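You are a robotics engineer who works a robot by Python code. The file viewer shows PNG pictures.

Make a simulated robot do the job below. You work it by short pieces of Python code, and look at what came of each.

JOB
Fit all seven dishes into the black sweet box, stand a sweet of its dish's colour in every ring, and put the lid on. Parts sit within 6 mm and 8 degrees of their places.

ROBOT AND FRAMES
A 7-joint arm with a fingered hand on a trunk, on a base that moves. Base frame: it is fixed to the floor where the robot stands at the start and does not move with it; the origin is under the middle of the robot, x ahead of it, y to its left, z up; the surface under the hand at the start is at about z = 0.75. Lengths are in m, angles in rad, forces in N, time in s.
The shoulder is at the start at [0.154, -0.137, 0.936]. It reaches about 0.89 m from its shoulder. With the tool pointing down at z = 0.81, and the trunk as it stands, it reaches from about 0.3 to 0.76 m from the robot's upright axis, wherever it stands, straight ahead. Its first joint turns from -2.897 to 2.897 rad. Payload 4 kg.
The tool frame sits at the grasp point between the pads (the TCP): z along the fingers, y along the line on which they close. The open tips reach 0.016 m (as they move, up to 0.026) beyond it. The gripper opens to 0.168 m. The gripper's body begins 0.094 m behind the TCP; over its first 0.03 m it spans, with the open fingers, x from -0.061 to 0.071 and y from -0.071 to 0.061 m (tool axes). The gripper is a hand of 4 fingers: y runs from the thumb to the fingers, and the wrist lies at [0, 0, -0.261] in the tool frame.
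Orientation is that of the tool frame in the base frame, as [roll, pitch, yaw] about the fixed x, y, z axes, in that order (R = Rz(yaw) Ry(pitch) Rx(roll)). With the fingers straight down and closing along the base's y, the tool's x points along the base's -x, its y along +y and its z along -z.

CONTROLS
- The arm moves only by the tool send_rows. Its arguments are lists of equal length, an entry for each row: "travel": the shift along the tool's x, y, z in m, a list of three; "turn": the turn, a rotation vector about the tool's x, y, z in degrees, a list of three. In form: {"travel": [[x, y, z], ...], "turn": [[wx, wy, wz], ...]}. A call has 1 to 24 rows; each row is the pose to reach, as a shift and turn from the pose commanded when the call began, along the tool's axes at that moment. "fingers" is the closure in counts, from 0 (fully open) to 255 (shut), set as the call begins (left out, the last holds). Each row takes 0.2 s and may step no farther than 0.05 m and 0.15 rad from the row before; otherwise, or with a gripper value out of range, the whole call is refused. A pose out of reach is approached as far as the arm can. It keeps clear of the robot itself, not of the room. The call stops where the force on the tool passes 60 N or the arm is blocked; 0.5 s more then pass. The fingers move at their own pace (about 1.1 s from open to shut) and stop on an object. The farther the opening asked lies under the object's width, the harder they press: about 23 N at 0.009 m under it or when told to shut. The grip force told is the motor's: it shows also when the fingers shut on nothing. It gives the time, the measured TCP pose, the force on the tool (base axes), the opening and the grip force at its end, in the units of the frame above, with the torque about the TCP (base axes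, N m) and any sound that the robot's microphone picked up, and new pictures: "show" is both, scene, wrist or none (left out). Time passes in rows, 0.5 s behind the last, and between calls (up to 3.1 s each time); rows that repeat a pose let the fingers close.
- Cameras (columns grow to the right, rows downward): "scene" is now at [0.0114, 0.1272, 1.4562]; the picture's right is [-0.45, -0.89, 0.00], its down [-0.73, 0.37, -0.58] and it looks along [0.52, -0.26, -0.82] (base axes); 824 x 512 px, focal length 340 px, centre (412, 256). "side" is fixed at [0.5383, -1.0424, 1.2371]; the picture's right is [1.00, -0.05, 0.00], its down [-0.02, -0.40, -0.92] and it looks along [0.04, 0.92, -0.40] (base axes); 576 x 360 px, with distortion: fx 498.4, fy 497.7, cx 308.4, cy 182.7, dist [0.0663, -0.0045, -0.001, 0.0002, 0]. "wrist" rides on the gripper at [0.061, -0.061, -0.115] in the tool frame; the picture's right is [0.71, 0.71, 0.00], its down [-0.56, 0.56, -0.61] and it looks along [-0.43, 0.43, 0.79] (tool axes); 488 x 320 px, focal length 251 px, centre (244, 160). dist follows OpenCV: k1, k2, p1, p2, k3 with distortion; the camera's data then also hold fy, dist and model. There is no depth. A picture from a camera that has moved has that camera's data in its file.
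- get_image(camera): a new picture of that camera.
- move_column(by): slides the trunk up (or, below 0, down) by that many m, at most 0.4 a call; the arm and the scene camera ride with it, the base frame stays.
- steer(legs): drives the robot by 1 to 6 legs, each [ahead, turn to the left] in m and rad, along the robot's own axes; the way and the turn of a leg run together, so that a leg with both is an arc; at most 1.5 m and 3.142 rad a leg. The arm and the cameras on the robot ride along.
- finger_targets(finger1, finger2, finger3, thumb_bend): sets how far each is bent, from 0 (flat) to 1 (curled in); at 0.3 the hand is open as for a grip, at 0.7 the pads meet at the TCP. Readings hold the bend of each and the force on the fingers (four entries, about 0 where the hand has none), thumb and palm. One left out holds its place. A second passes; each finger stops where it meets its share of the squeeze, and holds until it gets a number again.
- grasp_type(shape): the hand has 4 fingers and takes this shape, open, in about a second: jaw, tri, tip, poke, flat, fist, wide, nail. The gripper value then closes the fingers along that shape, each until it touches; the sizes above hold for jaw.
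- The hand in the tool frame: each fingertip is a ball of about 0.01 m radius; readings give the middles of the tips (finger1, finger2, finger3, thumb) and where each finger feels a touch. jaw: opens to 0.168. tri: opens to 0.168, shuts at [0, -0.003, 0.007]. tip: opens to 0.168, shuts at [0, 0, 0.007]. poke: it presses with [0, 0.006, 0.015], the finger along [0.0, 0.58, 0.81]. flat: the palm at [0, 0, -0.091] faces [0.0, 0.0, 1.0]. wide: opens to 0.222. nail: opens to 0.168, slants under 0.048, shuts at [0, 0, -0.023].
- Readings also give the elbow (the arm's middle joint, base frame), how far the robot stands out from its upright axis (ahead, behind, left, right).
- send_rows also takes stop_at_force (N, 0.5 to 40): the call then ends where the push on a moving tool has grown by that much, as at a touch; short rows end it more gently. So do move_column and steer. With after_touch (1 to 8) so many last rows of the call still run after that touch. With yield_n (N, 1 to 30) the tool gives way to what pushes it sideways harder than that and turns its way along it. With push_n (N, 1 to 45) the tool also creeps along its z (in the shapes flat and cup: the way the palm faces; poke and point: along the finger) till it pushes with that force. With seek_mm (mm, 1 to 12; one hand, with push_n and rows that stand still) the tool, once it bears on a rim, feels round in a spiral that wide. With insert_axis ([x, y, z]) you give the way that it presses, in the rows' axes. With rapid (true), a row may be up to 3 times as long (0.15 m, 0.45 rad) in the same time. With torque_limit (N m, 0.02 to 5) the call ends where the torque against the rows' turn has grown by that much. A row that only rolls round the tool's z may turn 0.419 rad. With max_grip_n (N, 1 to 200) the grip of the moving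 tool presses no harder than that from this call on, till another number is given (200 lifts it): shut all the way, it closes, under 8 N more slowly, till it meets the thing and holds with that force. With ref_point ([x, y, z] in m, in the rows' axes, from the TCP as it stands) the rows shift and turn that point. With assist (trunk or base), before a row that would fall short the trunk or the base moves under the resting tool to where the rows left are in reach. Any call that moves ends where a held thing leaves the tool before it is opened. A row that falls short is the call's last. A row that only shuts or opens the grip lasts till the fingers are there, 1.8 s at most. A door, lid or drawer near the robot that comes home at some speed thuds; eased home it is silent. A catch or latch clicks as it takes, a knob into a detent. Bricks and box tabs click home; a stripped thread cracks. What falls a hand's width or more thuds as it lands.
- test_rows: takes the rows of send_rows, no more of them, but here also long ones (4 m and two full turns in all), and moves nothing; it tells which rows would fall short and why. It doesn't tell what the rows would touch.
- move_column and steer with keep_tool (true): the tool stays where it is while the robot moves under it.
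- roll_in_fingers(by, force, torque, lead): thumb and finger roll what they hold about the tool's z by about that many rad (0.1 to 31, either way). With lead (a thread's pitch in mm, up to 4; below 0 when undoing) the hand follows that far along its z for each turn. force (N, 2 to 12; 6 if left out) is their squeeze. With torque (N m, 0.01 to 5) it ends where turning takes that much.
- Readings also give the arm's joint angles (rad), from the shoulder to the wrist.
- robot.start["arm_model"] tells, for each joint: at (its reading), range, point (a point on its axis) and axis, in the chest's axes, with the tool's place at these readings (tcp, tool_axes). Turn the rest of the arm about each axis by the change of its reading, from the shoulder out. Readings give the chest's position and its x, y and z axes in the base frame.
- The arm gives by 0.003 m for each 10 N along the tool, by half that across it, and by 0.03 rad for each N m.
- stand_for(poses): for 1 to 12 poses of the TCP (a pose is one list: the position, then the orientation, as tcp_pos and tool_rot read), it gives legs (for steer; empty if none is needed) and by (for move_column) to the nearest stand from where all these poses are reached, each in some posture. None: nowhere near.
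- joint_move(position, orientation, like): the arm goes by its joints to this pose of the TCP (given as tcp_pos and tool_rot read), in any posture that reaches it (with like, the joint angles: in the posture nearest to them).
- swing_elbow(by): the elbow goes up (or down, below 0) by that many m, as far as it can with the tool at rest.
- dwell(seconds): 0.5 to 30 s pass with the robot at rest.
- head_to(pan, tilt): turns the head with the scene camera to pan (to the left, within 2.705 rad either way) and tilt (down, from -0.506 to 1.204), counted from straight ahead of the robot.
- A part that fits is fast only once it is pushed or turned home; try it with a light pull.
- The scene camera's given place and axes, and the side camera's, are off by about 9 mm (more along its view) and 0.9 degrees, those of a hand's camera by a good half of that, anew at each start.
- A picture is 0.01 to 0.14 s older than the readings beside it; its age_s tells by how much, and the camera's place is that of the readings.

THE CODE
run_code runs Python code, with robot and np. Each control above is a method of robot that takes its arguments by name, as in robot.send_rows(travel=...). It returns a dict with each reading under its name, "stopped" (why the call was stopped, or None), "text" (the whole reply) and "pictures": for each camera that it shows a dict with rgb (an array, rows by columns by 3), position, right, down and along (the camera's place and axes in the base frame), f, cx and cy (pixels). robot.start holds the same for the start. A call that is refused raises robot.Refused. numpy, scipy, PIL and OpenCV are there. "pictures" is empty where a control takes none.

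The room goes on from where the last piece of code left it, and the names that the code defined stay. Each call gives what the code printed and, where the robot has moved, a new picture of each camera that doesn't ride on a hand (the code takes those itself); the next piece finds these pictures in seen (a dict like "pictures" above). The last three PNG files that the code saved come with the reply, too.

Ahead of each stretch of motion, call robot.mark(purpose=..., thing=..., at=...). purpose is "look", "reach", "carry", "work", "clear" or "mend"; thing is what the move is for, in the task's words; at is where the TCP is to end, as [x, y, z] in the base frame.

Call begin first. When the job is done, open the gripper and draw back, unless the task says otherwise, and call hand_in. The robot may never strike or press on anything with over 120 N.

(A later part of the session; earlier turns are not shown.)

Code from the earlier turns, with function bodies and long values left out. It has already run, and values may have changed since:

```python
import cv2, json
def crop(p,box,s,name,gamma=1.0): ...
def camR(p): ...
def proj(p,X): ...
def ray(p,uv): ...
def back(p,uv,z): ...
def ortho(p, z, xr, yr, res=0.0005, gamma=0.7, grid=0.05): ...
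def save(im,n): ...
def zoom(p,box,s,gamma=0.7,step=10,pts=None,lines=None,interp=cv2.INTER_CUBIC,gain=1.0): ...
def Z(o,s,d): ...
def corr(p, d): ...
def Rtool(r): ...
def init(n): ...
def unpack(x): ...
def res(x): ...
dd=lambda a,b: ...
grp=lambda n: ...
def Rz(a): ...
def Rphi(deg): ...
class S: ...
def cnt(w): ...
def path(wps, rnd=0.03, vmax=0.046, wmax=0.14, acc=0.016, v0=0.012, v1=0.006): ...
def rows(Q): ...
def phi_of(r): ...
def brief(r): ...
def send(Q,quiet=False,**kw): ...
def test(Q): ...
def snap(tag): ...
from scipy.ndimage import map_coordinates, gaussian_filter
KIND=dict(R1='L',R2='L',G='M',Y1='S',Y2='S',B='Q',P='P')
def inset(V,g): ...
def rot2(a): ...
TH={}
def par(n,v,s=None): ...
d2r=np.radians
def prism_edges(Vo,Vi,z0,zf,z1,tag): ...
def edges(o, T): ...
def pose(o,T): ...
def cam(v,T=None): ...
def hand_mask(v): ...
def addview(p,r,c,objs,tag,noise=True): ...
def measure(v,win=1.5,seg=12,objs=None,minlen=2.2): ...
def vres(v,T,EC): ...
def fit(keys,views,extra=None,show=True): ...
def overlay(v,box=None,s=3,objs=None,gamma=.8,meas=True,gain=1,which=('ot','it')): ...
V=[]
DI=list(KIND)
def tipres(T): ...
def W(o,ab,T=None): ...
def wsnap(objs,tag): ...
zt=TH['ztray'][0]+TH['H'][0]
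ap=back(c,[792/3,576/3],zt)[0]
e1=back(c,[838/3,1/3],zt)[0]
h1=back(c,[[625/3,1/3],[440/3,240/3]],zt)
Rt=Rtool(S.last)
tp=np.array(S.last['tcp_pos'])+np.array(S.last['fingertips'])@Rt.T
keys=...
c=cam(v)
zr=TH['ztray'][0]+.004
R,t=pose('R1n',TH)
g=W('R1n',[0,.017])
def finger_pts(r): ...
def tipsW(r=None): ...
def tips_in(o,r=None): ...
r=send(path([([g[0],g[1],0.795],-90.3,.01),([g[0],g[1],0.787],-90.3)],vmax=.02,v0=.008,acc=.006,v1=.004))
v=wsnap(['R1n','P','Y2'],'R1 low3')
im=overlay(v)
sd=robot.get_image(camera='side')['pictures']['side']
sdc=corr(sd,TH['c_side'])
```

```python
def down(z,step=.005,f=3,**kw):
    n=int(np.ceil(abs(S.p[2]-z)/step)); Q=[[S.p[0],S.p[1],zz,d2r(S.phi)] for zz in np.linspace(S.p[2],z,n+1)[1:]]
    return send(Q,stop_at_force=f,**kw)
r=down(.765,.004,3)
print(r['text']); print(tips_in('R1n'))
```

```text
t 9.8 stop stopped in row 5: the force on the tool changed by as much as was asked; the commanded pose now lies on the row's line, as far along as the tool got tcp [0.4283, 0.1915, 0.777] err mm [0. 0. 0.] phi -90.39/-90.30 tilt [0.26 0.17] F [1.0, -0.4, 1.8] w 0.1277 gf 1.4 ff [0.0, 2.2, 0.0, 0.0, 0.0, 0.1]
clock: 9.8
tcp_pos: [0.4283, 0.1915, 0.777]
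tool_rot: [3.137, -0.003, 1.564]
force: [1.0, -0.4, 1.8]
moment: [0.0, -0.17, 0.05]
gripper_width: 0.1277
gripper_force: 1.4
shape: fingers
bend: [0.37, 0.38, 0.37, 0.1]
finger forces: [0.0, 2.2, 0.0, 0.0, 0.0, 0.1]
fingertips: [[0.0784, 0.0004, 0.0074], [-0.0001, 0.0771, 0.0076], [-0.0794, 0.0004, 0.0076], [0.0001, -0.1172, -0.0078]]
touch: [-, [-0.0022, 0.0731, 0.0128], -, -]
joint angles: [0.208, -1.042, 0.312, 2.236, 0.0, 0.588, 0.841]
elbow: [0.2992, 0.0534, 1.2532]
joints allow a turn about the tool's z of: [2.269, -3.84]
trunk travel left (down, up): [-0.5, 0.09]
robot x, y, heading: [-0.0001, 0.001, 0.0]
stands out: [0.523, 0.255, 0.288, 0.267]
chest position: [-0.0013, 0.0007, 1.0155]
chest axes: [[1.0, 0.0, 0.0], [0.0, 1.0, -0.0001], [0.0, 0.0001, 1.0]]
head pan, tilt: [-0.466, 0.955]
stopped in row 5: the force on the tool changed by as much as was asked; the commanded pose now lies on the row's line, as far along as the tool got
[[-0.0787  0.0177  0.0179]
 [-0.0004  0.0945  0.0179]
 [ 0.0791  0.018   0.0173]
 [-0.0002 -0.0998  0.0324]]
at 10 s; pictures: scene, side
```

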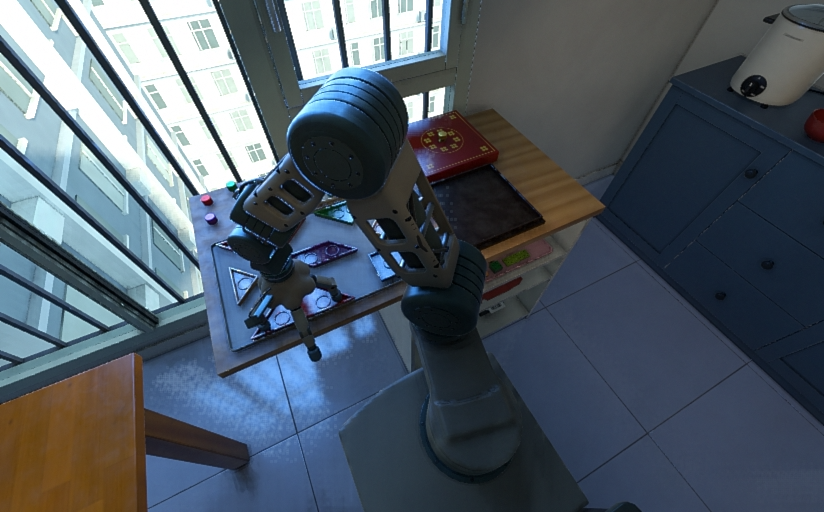

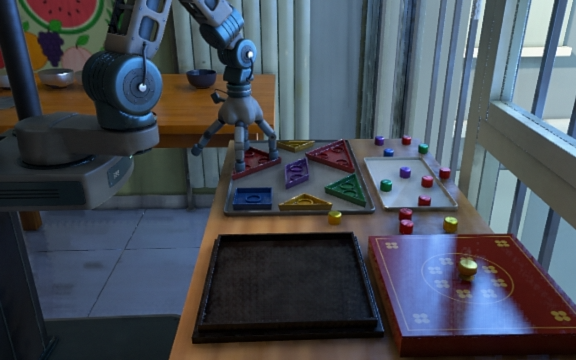

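```python
def gradmag(v):
    if 'gx' not in v:
        im=gaussian_filter(v['p']['rgb'].astype(float),(.7,.7,0)); v['gy'],v['gx']=np.gradient(im,axis=(0,1))
    return v['gx'],v['gy']
def score(v,objs,T):
    c=cam(v,T); gx,gy=gradmag(v); h,w=v['mask'].shape; UV=[];N=[];Wt=[]
    for o in objs:
        for n,a,b,nr in edges(o,T):
            if nr is not None:
                e=c['position']-(a+b)/2
                if nr@e/np.linalg.norm(e)<.25: continue
            k=max(4,int(np.linalg.norm(b-a)/.004)); X=a+np.linspace(.06,.94,k)[:,None]*(b-a)
            X=X[(X-c['position'])@c['along']>.03]
            if len(X)<2: continue
            uv=proj(c,X); d=np.gradient(uv,axis=0); L=np.linalg.norm(d,axis=1); d/=L[:,None]
            UV.append(uv);N.append(d[:,::-1]*[-1,1]);Wt.append(np.minimum(L,8))
    uv=np.concatenate(UV);N=np.concatenate(N);Wt=np.concatenate(Wt)
    ok=(uv.min(1)>2)&(uv[:,0]<w-2)&(uv[:,1]<h-2); uv,N,Wt=uv[ok],N[ok],Wt[ok]
    ok=~v['mask'][uv[:,1].astype(int),uv[:,0].astype(int)]; uv,N,Wt=uv[ok],N[ok],Wt[ok]
    co=[uv[:,1]-.5,uv[:,0]-.5]
    g=np.sqrt(sum((map_coordinates(gx[...,k],co,order=1)*N[:,0]+map_coordinates(gy[...,k],co,order=1)*N[:,1])**2 for k in range(3)))
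    return (np.sqrt(g)*Wt).sum()/max(Wt.sum(),30)
def search(v,o,rng=.004,step=.001,ang=(0,),objs=None):
    best=(-1,None); q0=TH[o].copy()
    for dx in np.arange(-rng,rng+1e-9,step):
        for dy in np.arange(-rng,rng+1e-9,step):
            for da in ang:
                T=dict(TH); q=q0.copy(); q[:3]+=[dx,dy,d2r(da)]; T[o]=q; s=score(v,objs or [o],T)
                if s>best[0]: best=(s,q)
    TH[o]=best[1]; return best[0],(best[1]-q0)
def search_cam(v,rng=.003,step=.00075):
    best=(-1,None); Rc=camR(v['p'])
    for dx in np.arange(-rng,rng+1e-9,step):
        for dy in np.arange(-rng,rng+1e-9,step):
            T=dict(TH); q=np.r_[Rc@[dx,dy,0],0,0,0]; T[v['n']]=q; s=score(v,v['objs'],T)
            if s>best[0]: best=(s,q,(dx,dy))
    TH[v['n']]=best[1]; return best[0],best[2]
print(search_cam(V[-1]))
v=wsnap(['R1n','P'],'R1 touch'); print(search_cam(v))
keys=['u','g','t','H','fl','ztray','c_side','c_scene','c_wrist','box','bo','bt','bz','fo','fz','R1n']+DI+[vv['n'] for vv in V if 'n' in vv]
for it,wn in enumerate([1.2,1.0]):
    for vv in V: measure(vv,wn)
    fit(keys,V,tipres,show=it==1)
print([TH[vv['n']] for vv in V if 'n' in vv]); print(tips_in('R1n'))
im=overlay(v,(110,0,420,250),5,gamma=.6,which=('ot','it','b'));save(im,'a.png')
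sd=robot.get_image(camera='side')['pictures']['side']; sdc=corr(sd,TH['c_side'])
save(zoom(sdc,(220,125,300,190),14,.7,pts=proj(sdc,tipsW())),'b.png')
```

```text
(np.float64(4.8620408347956845), (np.float64(-0.0022500000000000003), np.float64(0.0014999999999999987)))
(np.float64(4.329718165161087), (np.float64(0.0029999999999999983), np.float64(0.0014999999999999987)))
Traceback (most recent call last):
  File "code19", line 44, in <module>
    fit(keys,V,tipres,show=it==1)
    ~~~^^^^^^^^^^^^^^^^^^^^^^^^^^
  File "code12", line 120, in fit
    TH.update(un(s.x)); sd=np.sqrt(np.diag(np.linalg.inv(s.jac.T@s.jac)))
                                           ~~~~~~~~~~~~~^^^^^^^^^^^^^^^
numpy.linalg.LinAlgError: Singular matrix
at 10 s; pictures: none, as the robot has not moved
```

```python
import itertools
CT=itertools.count(10)
for vv in V:
    if 'n' in vv:
        old=TH[vv['n']].copy(); vv['n']='n%d'%next(CT); par(vv['n'],np.zeros(6),[.0006]*3+[.002]*3)
def addview(p,r,c,objs,tag,noise=True):
    v=dict(p=p,r=r,c=c,objs=list(objs),tag=tag,cmd=(S.p.copy(),S.phi))
    if c=='c_wrist' and noise: v['n']='n%d'%next(CT); par(v['n'],np.zeros(6),[.0006]*3+[.002]*3)
    v['img']=gaussian_filter(p['rgb'].astype(float),(.5,.5,0)); v['mask']=hand_mask(v); V.append(v); return v
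print([vv['tag'] for vv in V])
for vv in V:
    if 'n' in vv: print(vv['tag'],search_cam(vv,.004,.0008))
save(overlay(V[-1],(110,0,420,250),5,gamma=.6,which=('ot','it','b')),'a.png')
save(overlay(V[-2],(110,0,420,250),5,gamma=.6,which=('ot','it','b'),meas=False),'c.png')
sd=robot.get_image(camera='side')['pictures']['side']; sdc=corr(sd,TH['c_side'])
save(zoom(sdc,(220,125,300,190),14,.7,pts=proj(sdc,tipsW())),'b.png')
```

```text
['start', 'R1 pre', 'side0', 'scene0', 'R1 low2', 'R1 low3', 'R1 touch']
start (np.float64(6.084849858413138), (np.float64(0.0), np.float64(0.0007999999999999995)))
R1 pre (np.float64(5.5924826895626225), (np.float64(0.0007999999999999995), np.float64(-0.0016000000000000003)))
R1 low2 (np.float64(4.678740683422166), (np.float64(0.0031999999999999997), np.float64(-0.0008000000000000004)))
R1 low3 (np.float64(4.762159164900866), (np.float64(-0.0016000000000000003), np.float64(0.0)))
R1 touch (np.float64(4.386529699191543), (np.float64(0.0031999999999999997), np.float64(0.0)))
at 10 s; pictures: a.png, c.png, b.png
```

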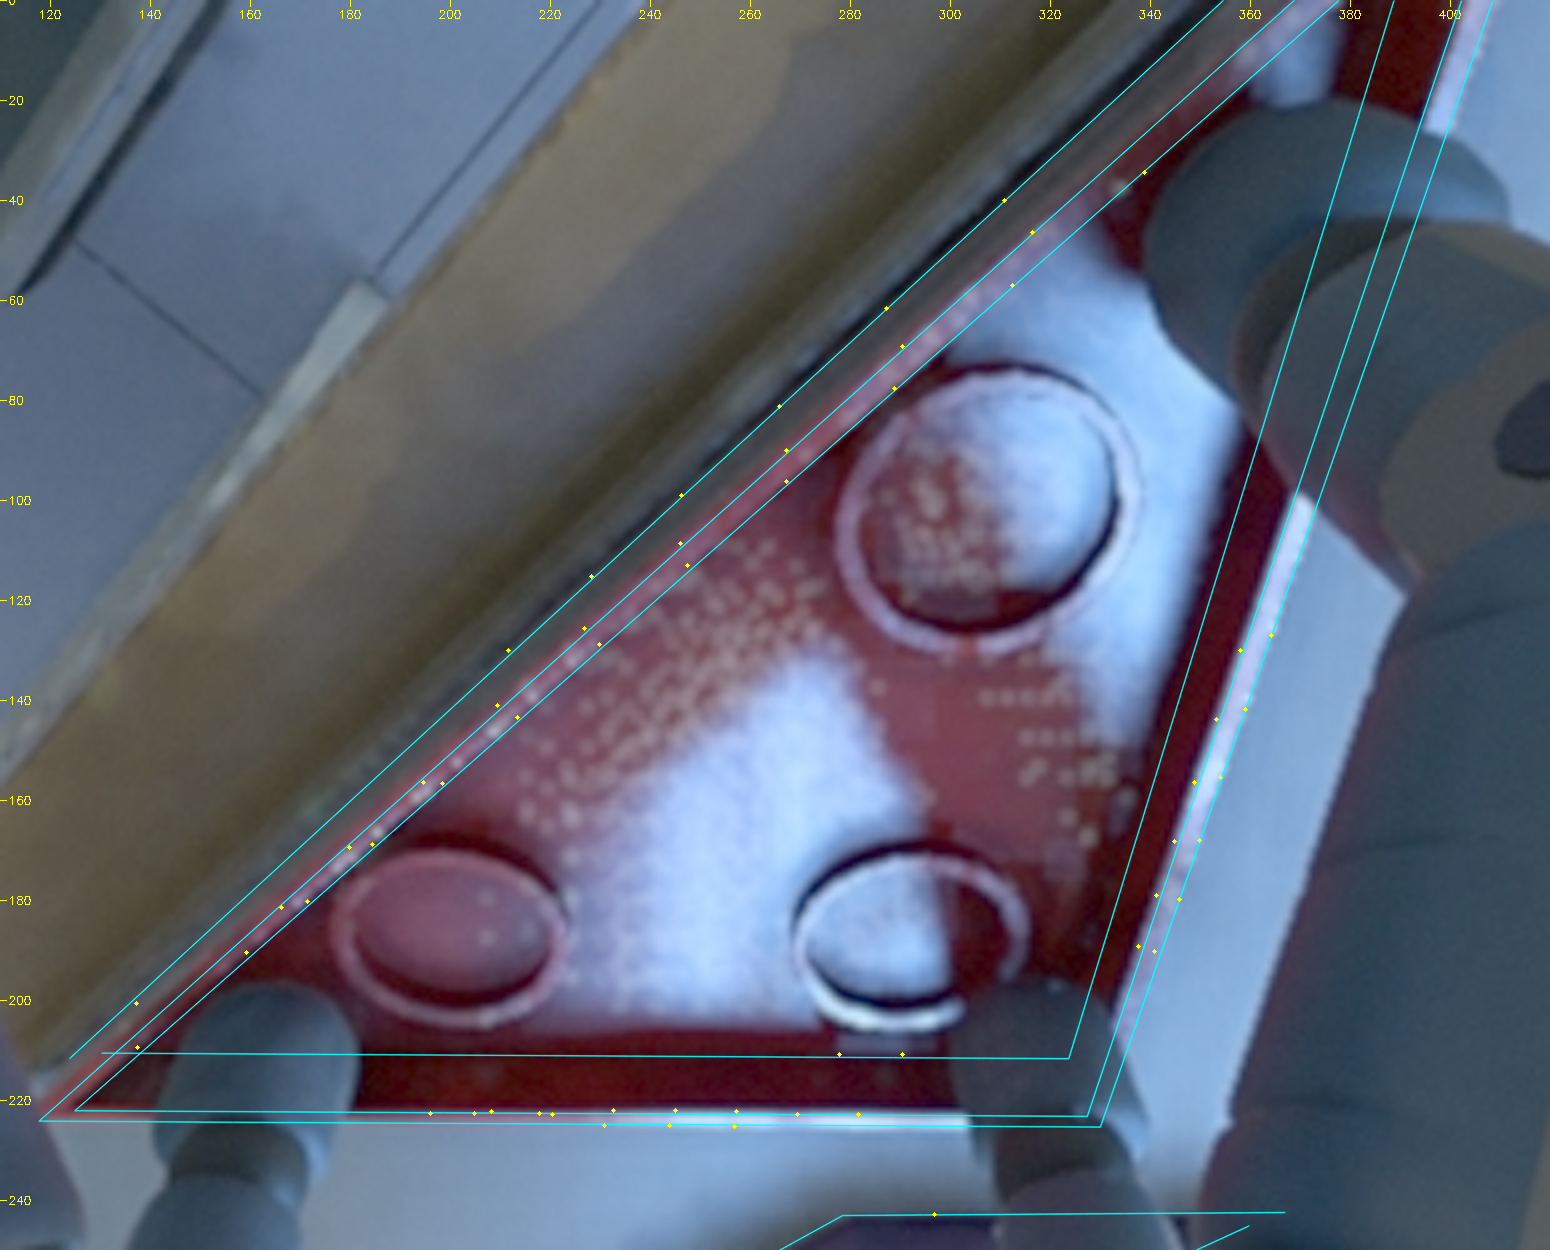

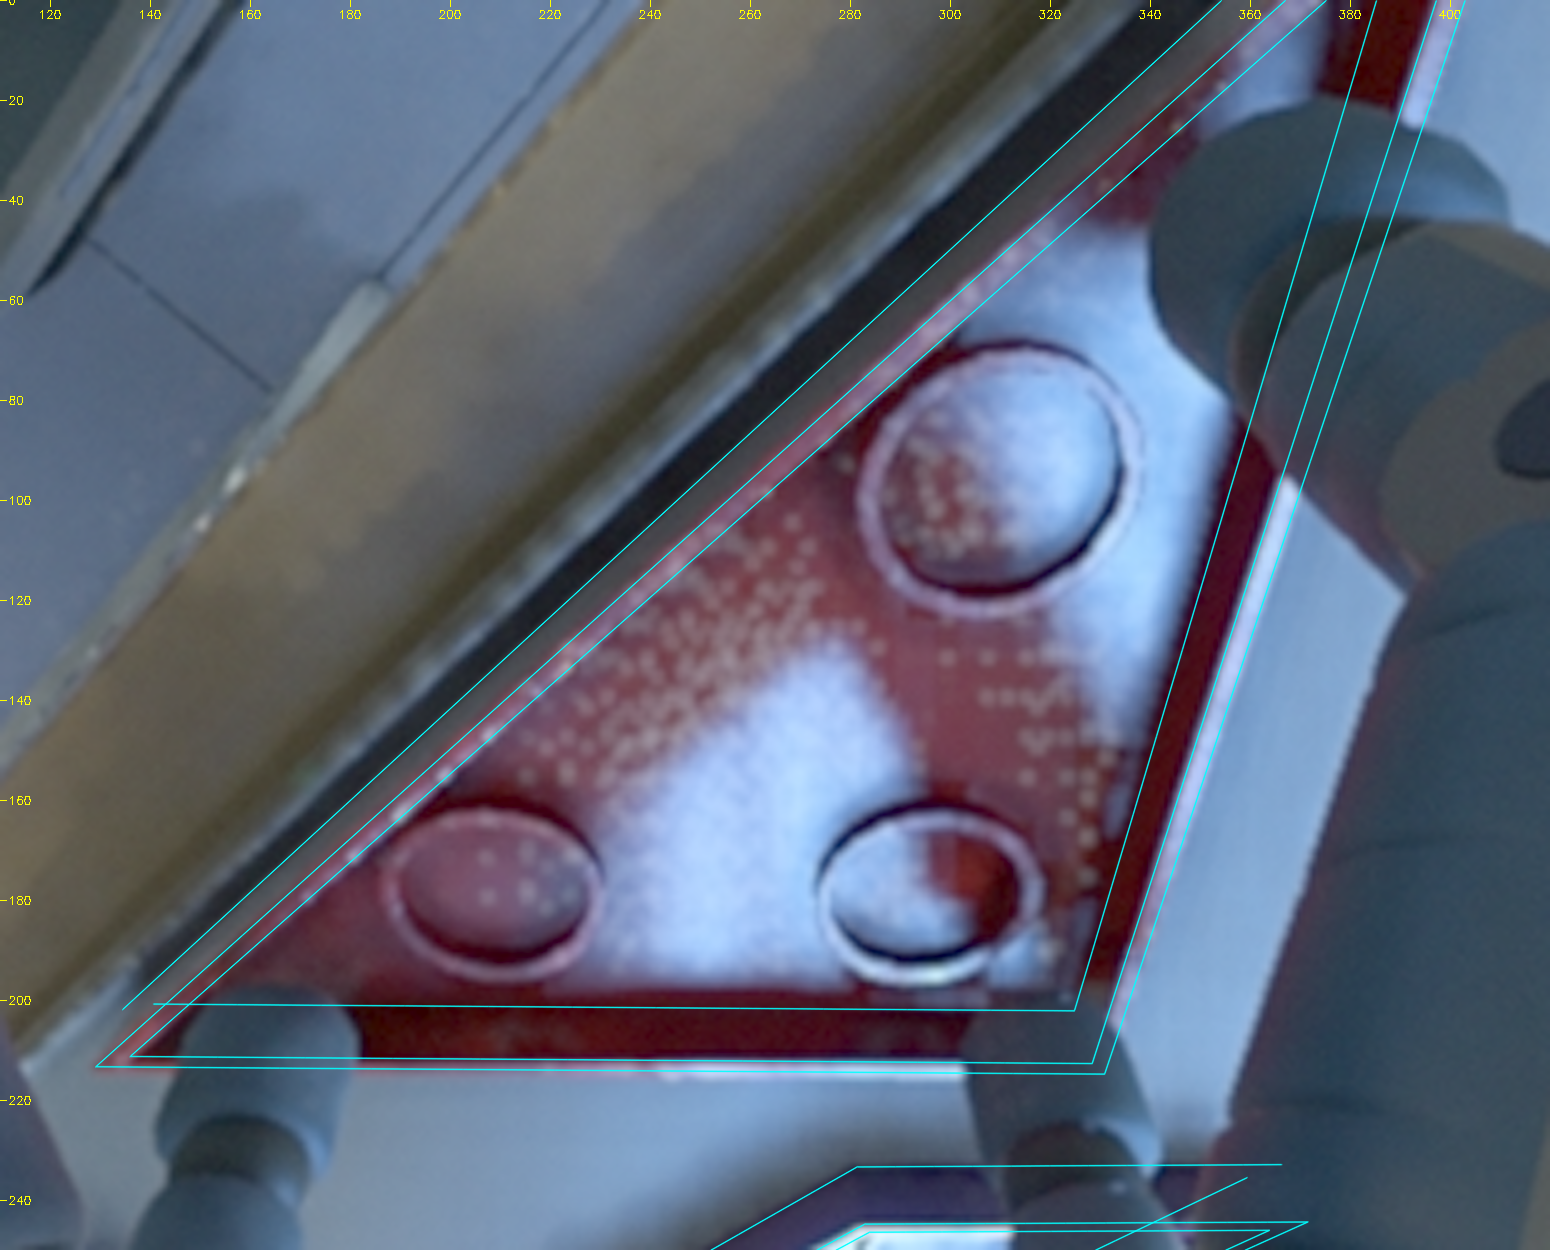

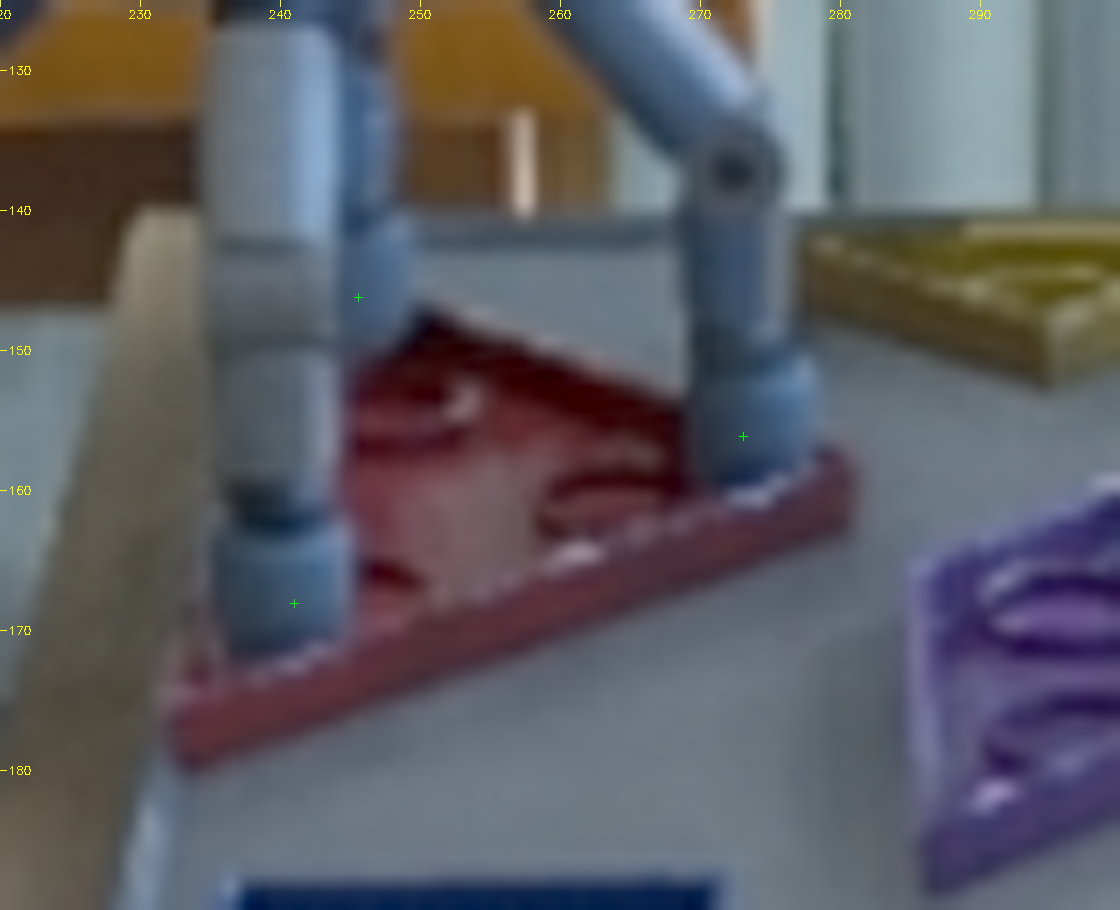

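```python
save(zoom(V[-1]['p'],(160,150,350,240),8,.45,10),'a.png')
save(zoom(V[4]['p'],(130,0,300,200),6,.55,10),'b.png')
save(zoom(V[4]['p'],(380,40,488,185),8,.7,10),'c.png')
```

```text
at 10 s; pictures: a.png, b.png, c.png
```

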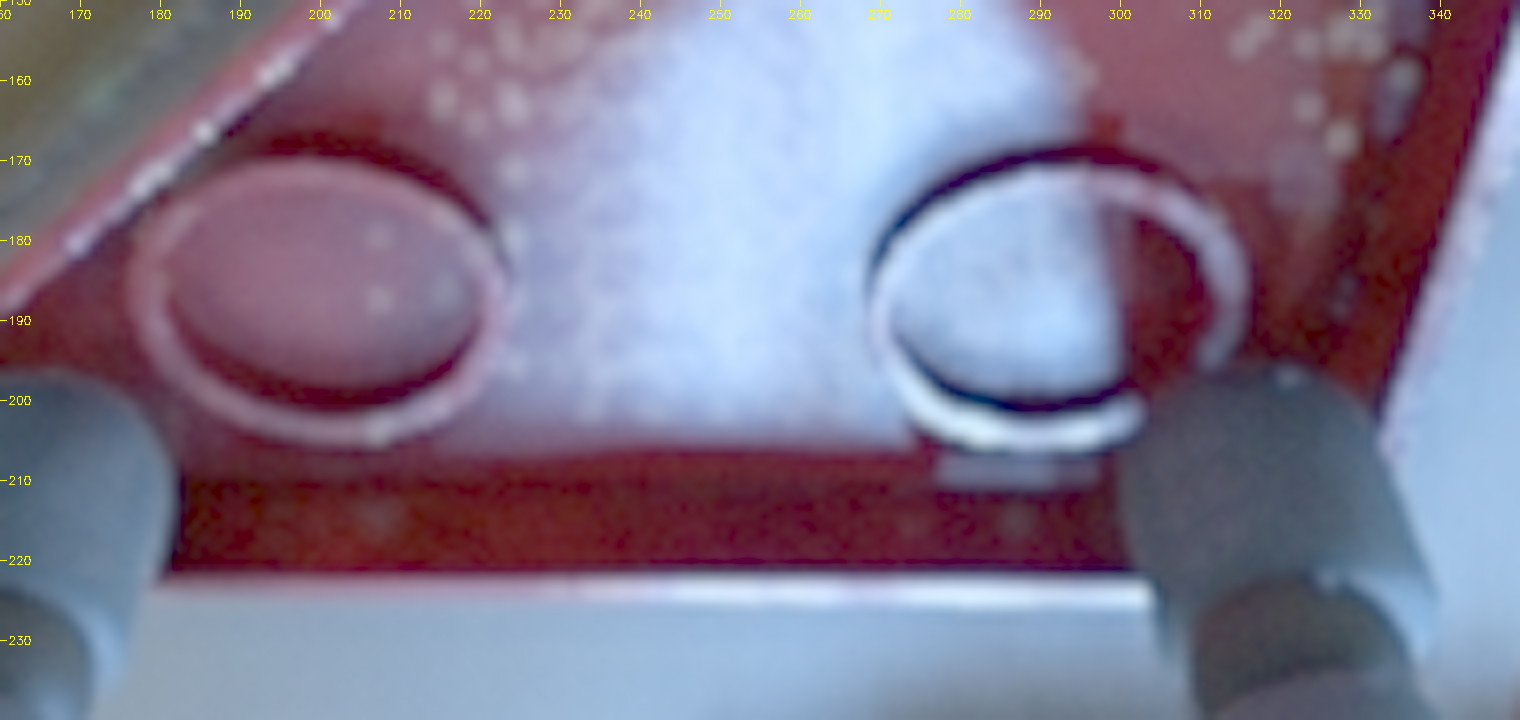

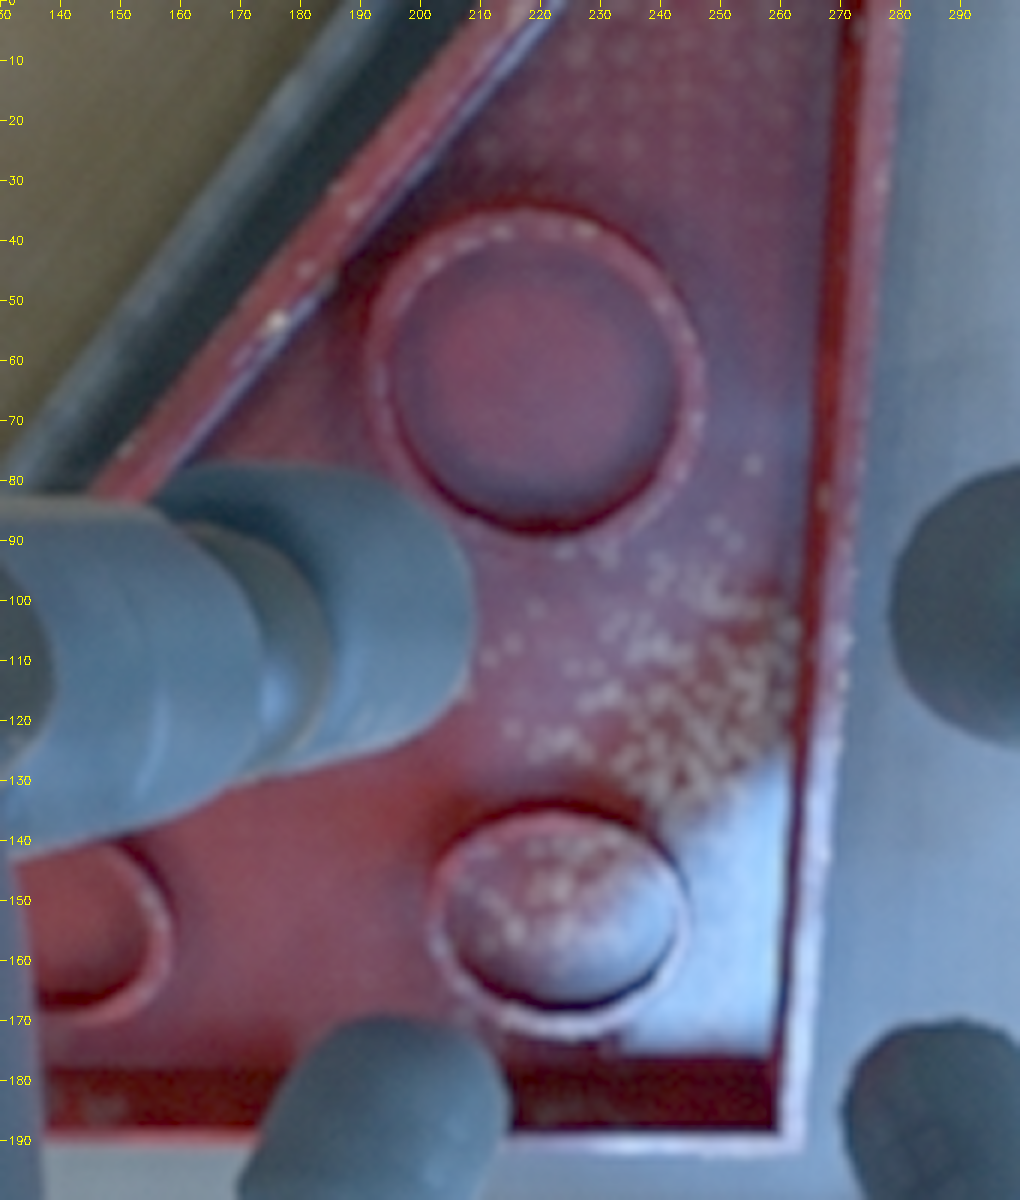

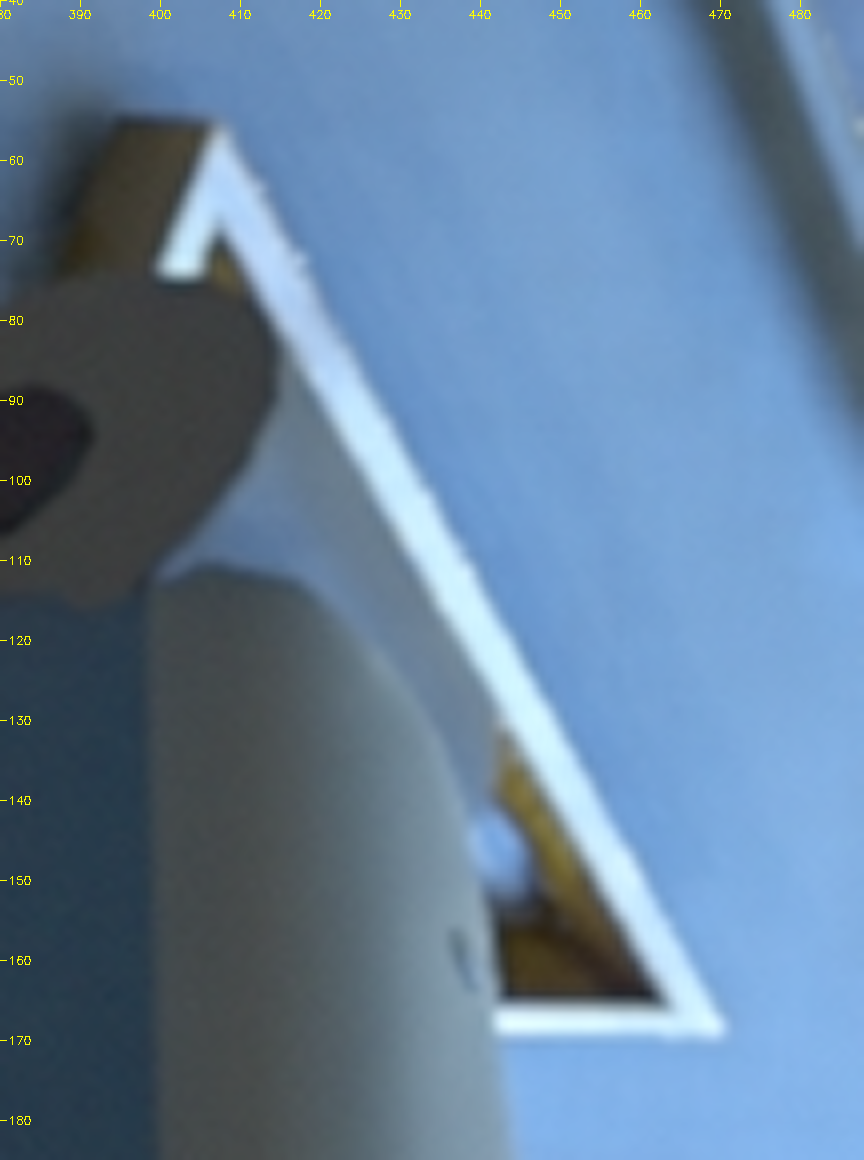

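```python
def short(r):
    print('  tips',np.array(r['fingertips']).round(4).tolist(),'bend',r['bend'],'touch',r.get('touch'),'M',r['moment'],'meanF',r.get('mean force'))
def ft(**kw):
    r=robot.finger_targets(**kw); S.last=r; brief(r); short(r); return r
r=ft(finger2=.355)
r=down(.765,.003,4); short(r)
```

```text
t 11.2 stop None tcp [0.4279, 0.192, 0.775] err mm [-0.4  0.5 -2. ] phi -90.33/-90.30 tilt [-0.15  0.23] F [-0.9, 0.2, -1.2] w 0.1277 gf 0.5 ff [0.1, 0.8, 0.3, 0.1, 0.0, 0.0]
  tips [[0.0784, 0.0004, 0.0074], [0.0, 0.0874, 0.0061], [-0.0794, 0.0004, 0.0076], [0.0001, -0.1172, -0.0078]] bend [0.37, 0.33, 0.37, 0.1] touch [None, [0.0014, 0.0946, 0.0132], None, None] M [0.0, 0.02, 0.02] meanF [-0.21, 0.02, 0.57]
t 12.3 stop stopped in row 3: the force on the tool changed by as much as was asked; the commanded pose now lies on the row's line, as far along as the tool got tcp [0.4283, 0.1923, 0.7745] err mm [0. 0. 0.] phi -90.50/-90.30 tilt [0.32 0.11] F [1.1, -0.1, 0.8] w 0.1277 gf 0.6 ff [0.1, 2.0, 0.2, 0.0, 0.0, 0.0]
  tips [[0.0784, 0.0004, 0.0074], [0.0001, 0.0825, 0.0083], [-0.0794, 0.0004, 0.0076], [0.0001, -0.1172, -0.0078]] bend [0.37, 0.35, 0.37, 0.1] touch [None, [0.0002, 0.0788, 0.0143], None, None] M [0.01, -0.11, -0.01] meanF None
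at 12 s; pictures: scene, side
```

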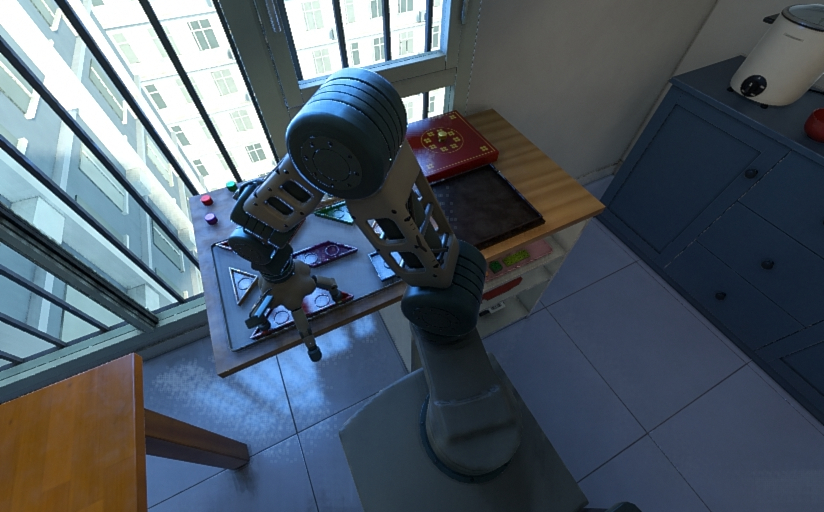

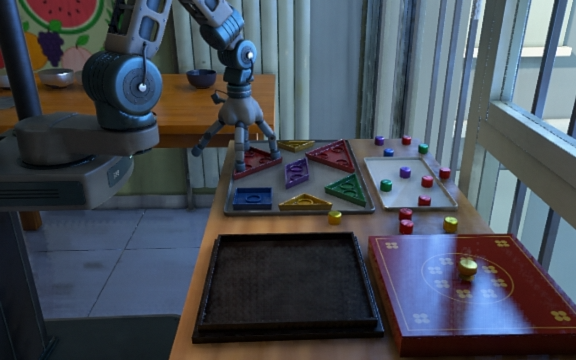

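```python
V[-1]['objs']=['R1t','P']; KIND['R1t']='L'; par('R1t',TH['R1n']-[.002,0,0]); V[-1]['M']=[]
KIND['R1u']='L'; par('R1u',TH['R1n'])
v=wsnap(['R1u','P'],'R1 touch2')
for vv in V:
    if 'n' in vv: TH[vv['n']]=np.zeros(6)
TH['H'][:]=.0135; TH['fl'][:]=.0017; TH['t'][:]=.0028
print(search(v,'R1u',.006,.001)); print(search(V[-2],'R1t',.003,.001)); print(search(V[4],'R1n',.003,.0005))
for vv in V[:2]+[V[5]]: print(search_cam(vv,.0024,.0006))
keys=['u','g','t','H','fl','ztray','c_side','c_scene','c_wrist','box','bo','bt','bz','fo','fz','R1n','R1t','R1u']+DI+[vv['n'] for vv in V if 'n' in vv]
for it,wn in enumerate([1.5,1.2,1.0]):
    for vv in V: measure(vv,wn)
    fit(keys,V,tipres,show=it==2)
print([TH[vv['n']] for vv in V if 'n' in vv]); print(tips_in('R1u'))
save(overlay(v,(110,0,420,250),5,gamma=.6,which=('ot','it','b')),'a.png')
save(overlay(V[4],(110,0,420,280),5,gamma=.6,which=('ot','it','b')),'b.png')
```

```text
(np.float64(4.382800495401331), array([-0.004,  0.003,  0.   ]))
(np.float64(4.086949076692725), array([-0.002,  0.   ,  0.   ]))
(np.float64(4.1715616787808925), array([-0.001 ,  0.0025,  0.    ]))
(np.float64(6.065865337557539), (np.float64(0.0005999999999999994), np.float64(0.0005999999999999994)))
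(np.float64(5.452466802753157), (np.float64(0.0005999999999999994), np.float64(-0.0012000000000000001)))
(np.float64(4.462873967893811), (np.float64(-0.0024), np.float64(0.002399999999999999)))
rms 0.734 n 970
  u [0.0596] sd [0.0004]
  g [0.0005] sd [0.0002]
  t [0.0028] sd [0.]
  H [0.0128] sd [0.0002]
  fl [0.0005] sd [0.0003]
  ztray [0.7524] sd [0.001]
  c_side [-0.0053  0.0017  0.0154 -0.0017  0.0031 -0.007 ] sd [0.0029 0.0012 0.003  0.001  0.0025 0.0018]
  c_scene [-0.0002  0.0011  0.0027  0.0087  0.0005 -0.0068] sd [0.002  0.0018 0.002  0.0023 0.0023 0.0022]
  c_wrist [-0.0003 -0.0053  0.0023 -0.0036  0.0038 -0.0054] sd [0.0011 0.001  0.001  0.0018 0.0024 0.0025]
  box [ 0.5369 -0.3444  0.0052] sd [0.0011 0.0011 0.0032]
  bo [0.2504] sd [0.0008]
  bt [0.0054] sd [0.0003]
  bz [0.7724] sd [0.0009]
  fo [0.2663] sd [0.0008]
  fz [0.7578] sd [0.001]
  R1n [ 0.412   0.1906 -1.5767] sd [0.0009 0.001  0.0032]
  R1t [ 0.408   0.1901 -1.5856] sd [0.001  0.0011 0.0038]
  R1u [ 0.4078  0.1934 -1.5778] sd [0.001  0.0011 0.004 ]
  R1 [ 0.4197  0.2192 -1.5686] sd [0.0009 0.0009 0.0032]
  R2 [0.7086 0.2197 1.5746] sd [0.0012 0.001  0.0044]
  G [0.7066 0.0004 1.5658] sd [0.001  0.0008 0.008 ]
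  Y1 [ 0.5769 -0.09   -0.0193] sd [0.0008 0.0007 0.0132]
  Y2 [0.5642 0.3187 3.1455] sd [0.0012 0.0011 0.0039]
  B [ 0.4654 -0.04    0.012 ] sd [0.0007 0.0006 0.0126]
  P [0.5647 0.1046 1.5797] sd [0.0008 0.0008 0.0046]
[array([-0.0001, -0.    , -0.0002,  0.0003, -0.0016,  0.0002]), array([-0.0004,  0.0002, -0.0001, -0.0016, -0.0005, -0.0008]), array([ 0.0002,  0.0001,  0.001 ,  0.0007,  0.0006, -0.0005]), array([-0.    , -0.0007, -0.0005,  0.0014,  0.0002, -0.0001]), array([ 0.0003,  0.0003,  0.0002, -0.0009,  0.0009, -0.0001]), array([-0.    , -0.0001, -0.0003, -0.0002,  0.001 ,  0.0006])]
[[-0.0774  0.0211  0.0149]
 [ 0.001   0.1031  0.0143]
 [ 0.0804  0.0208  0.0144]
 [ 0.0007 -0.0967  0.0293]]
at 12 s; pictures: a.png, b.png
```

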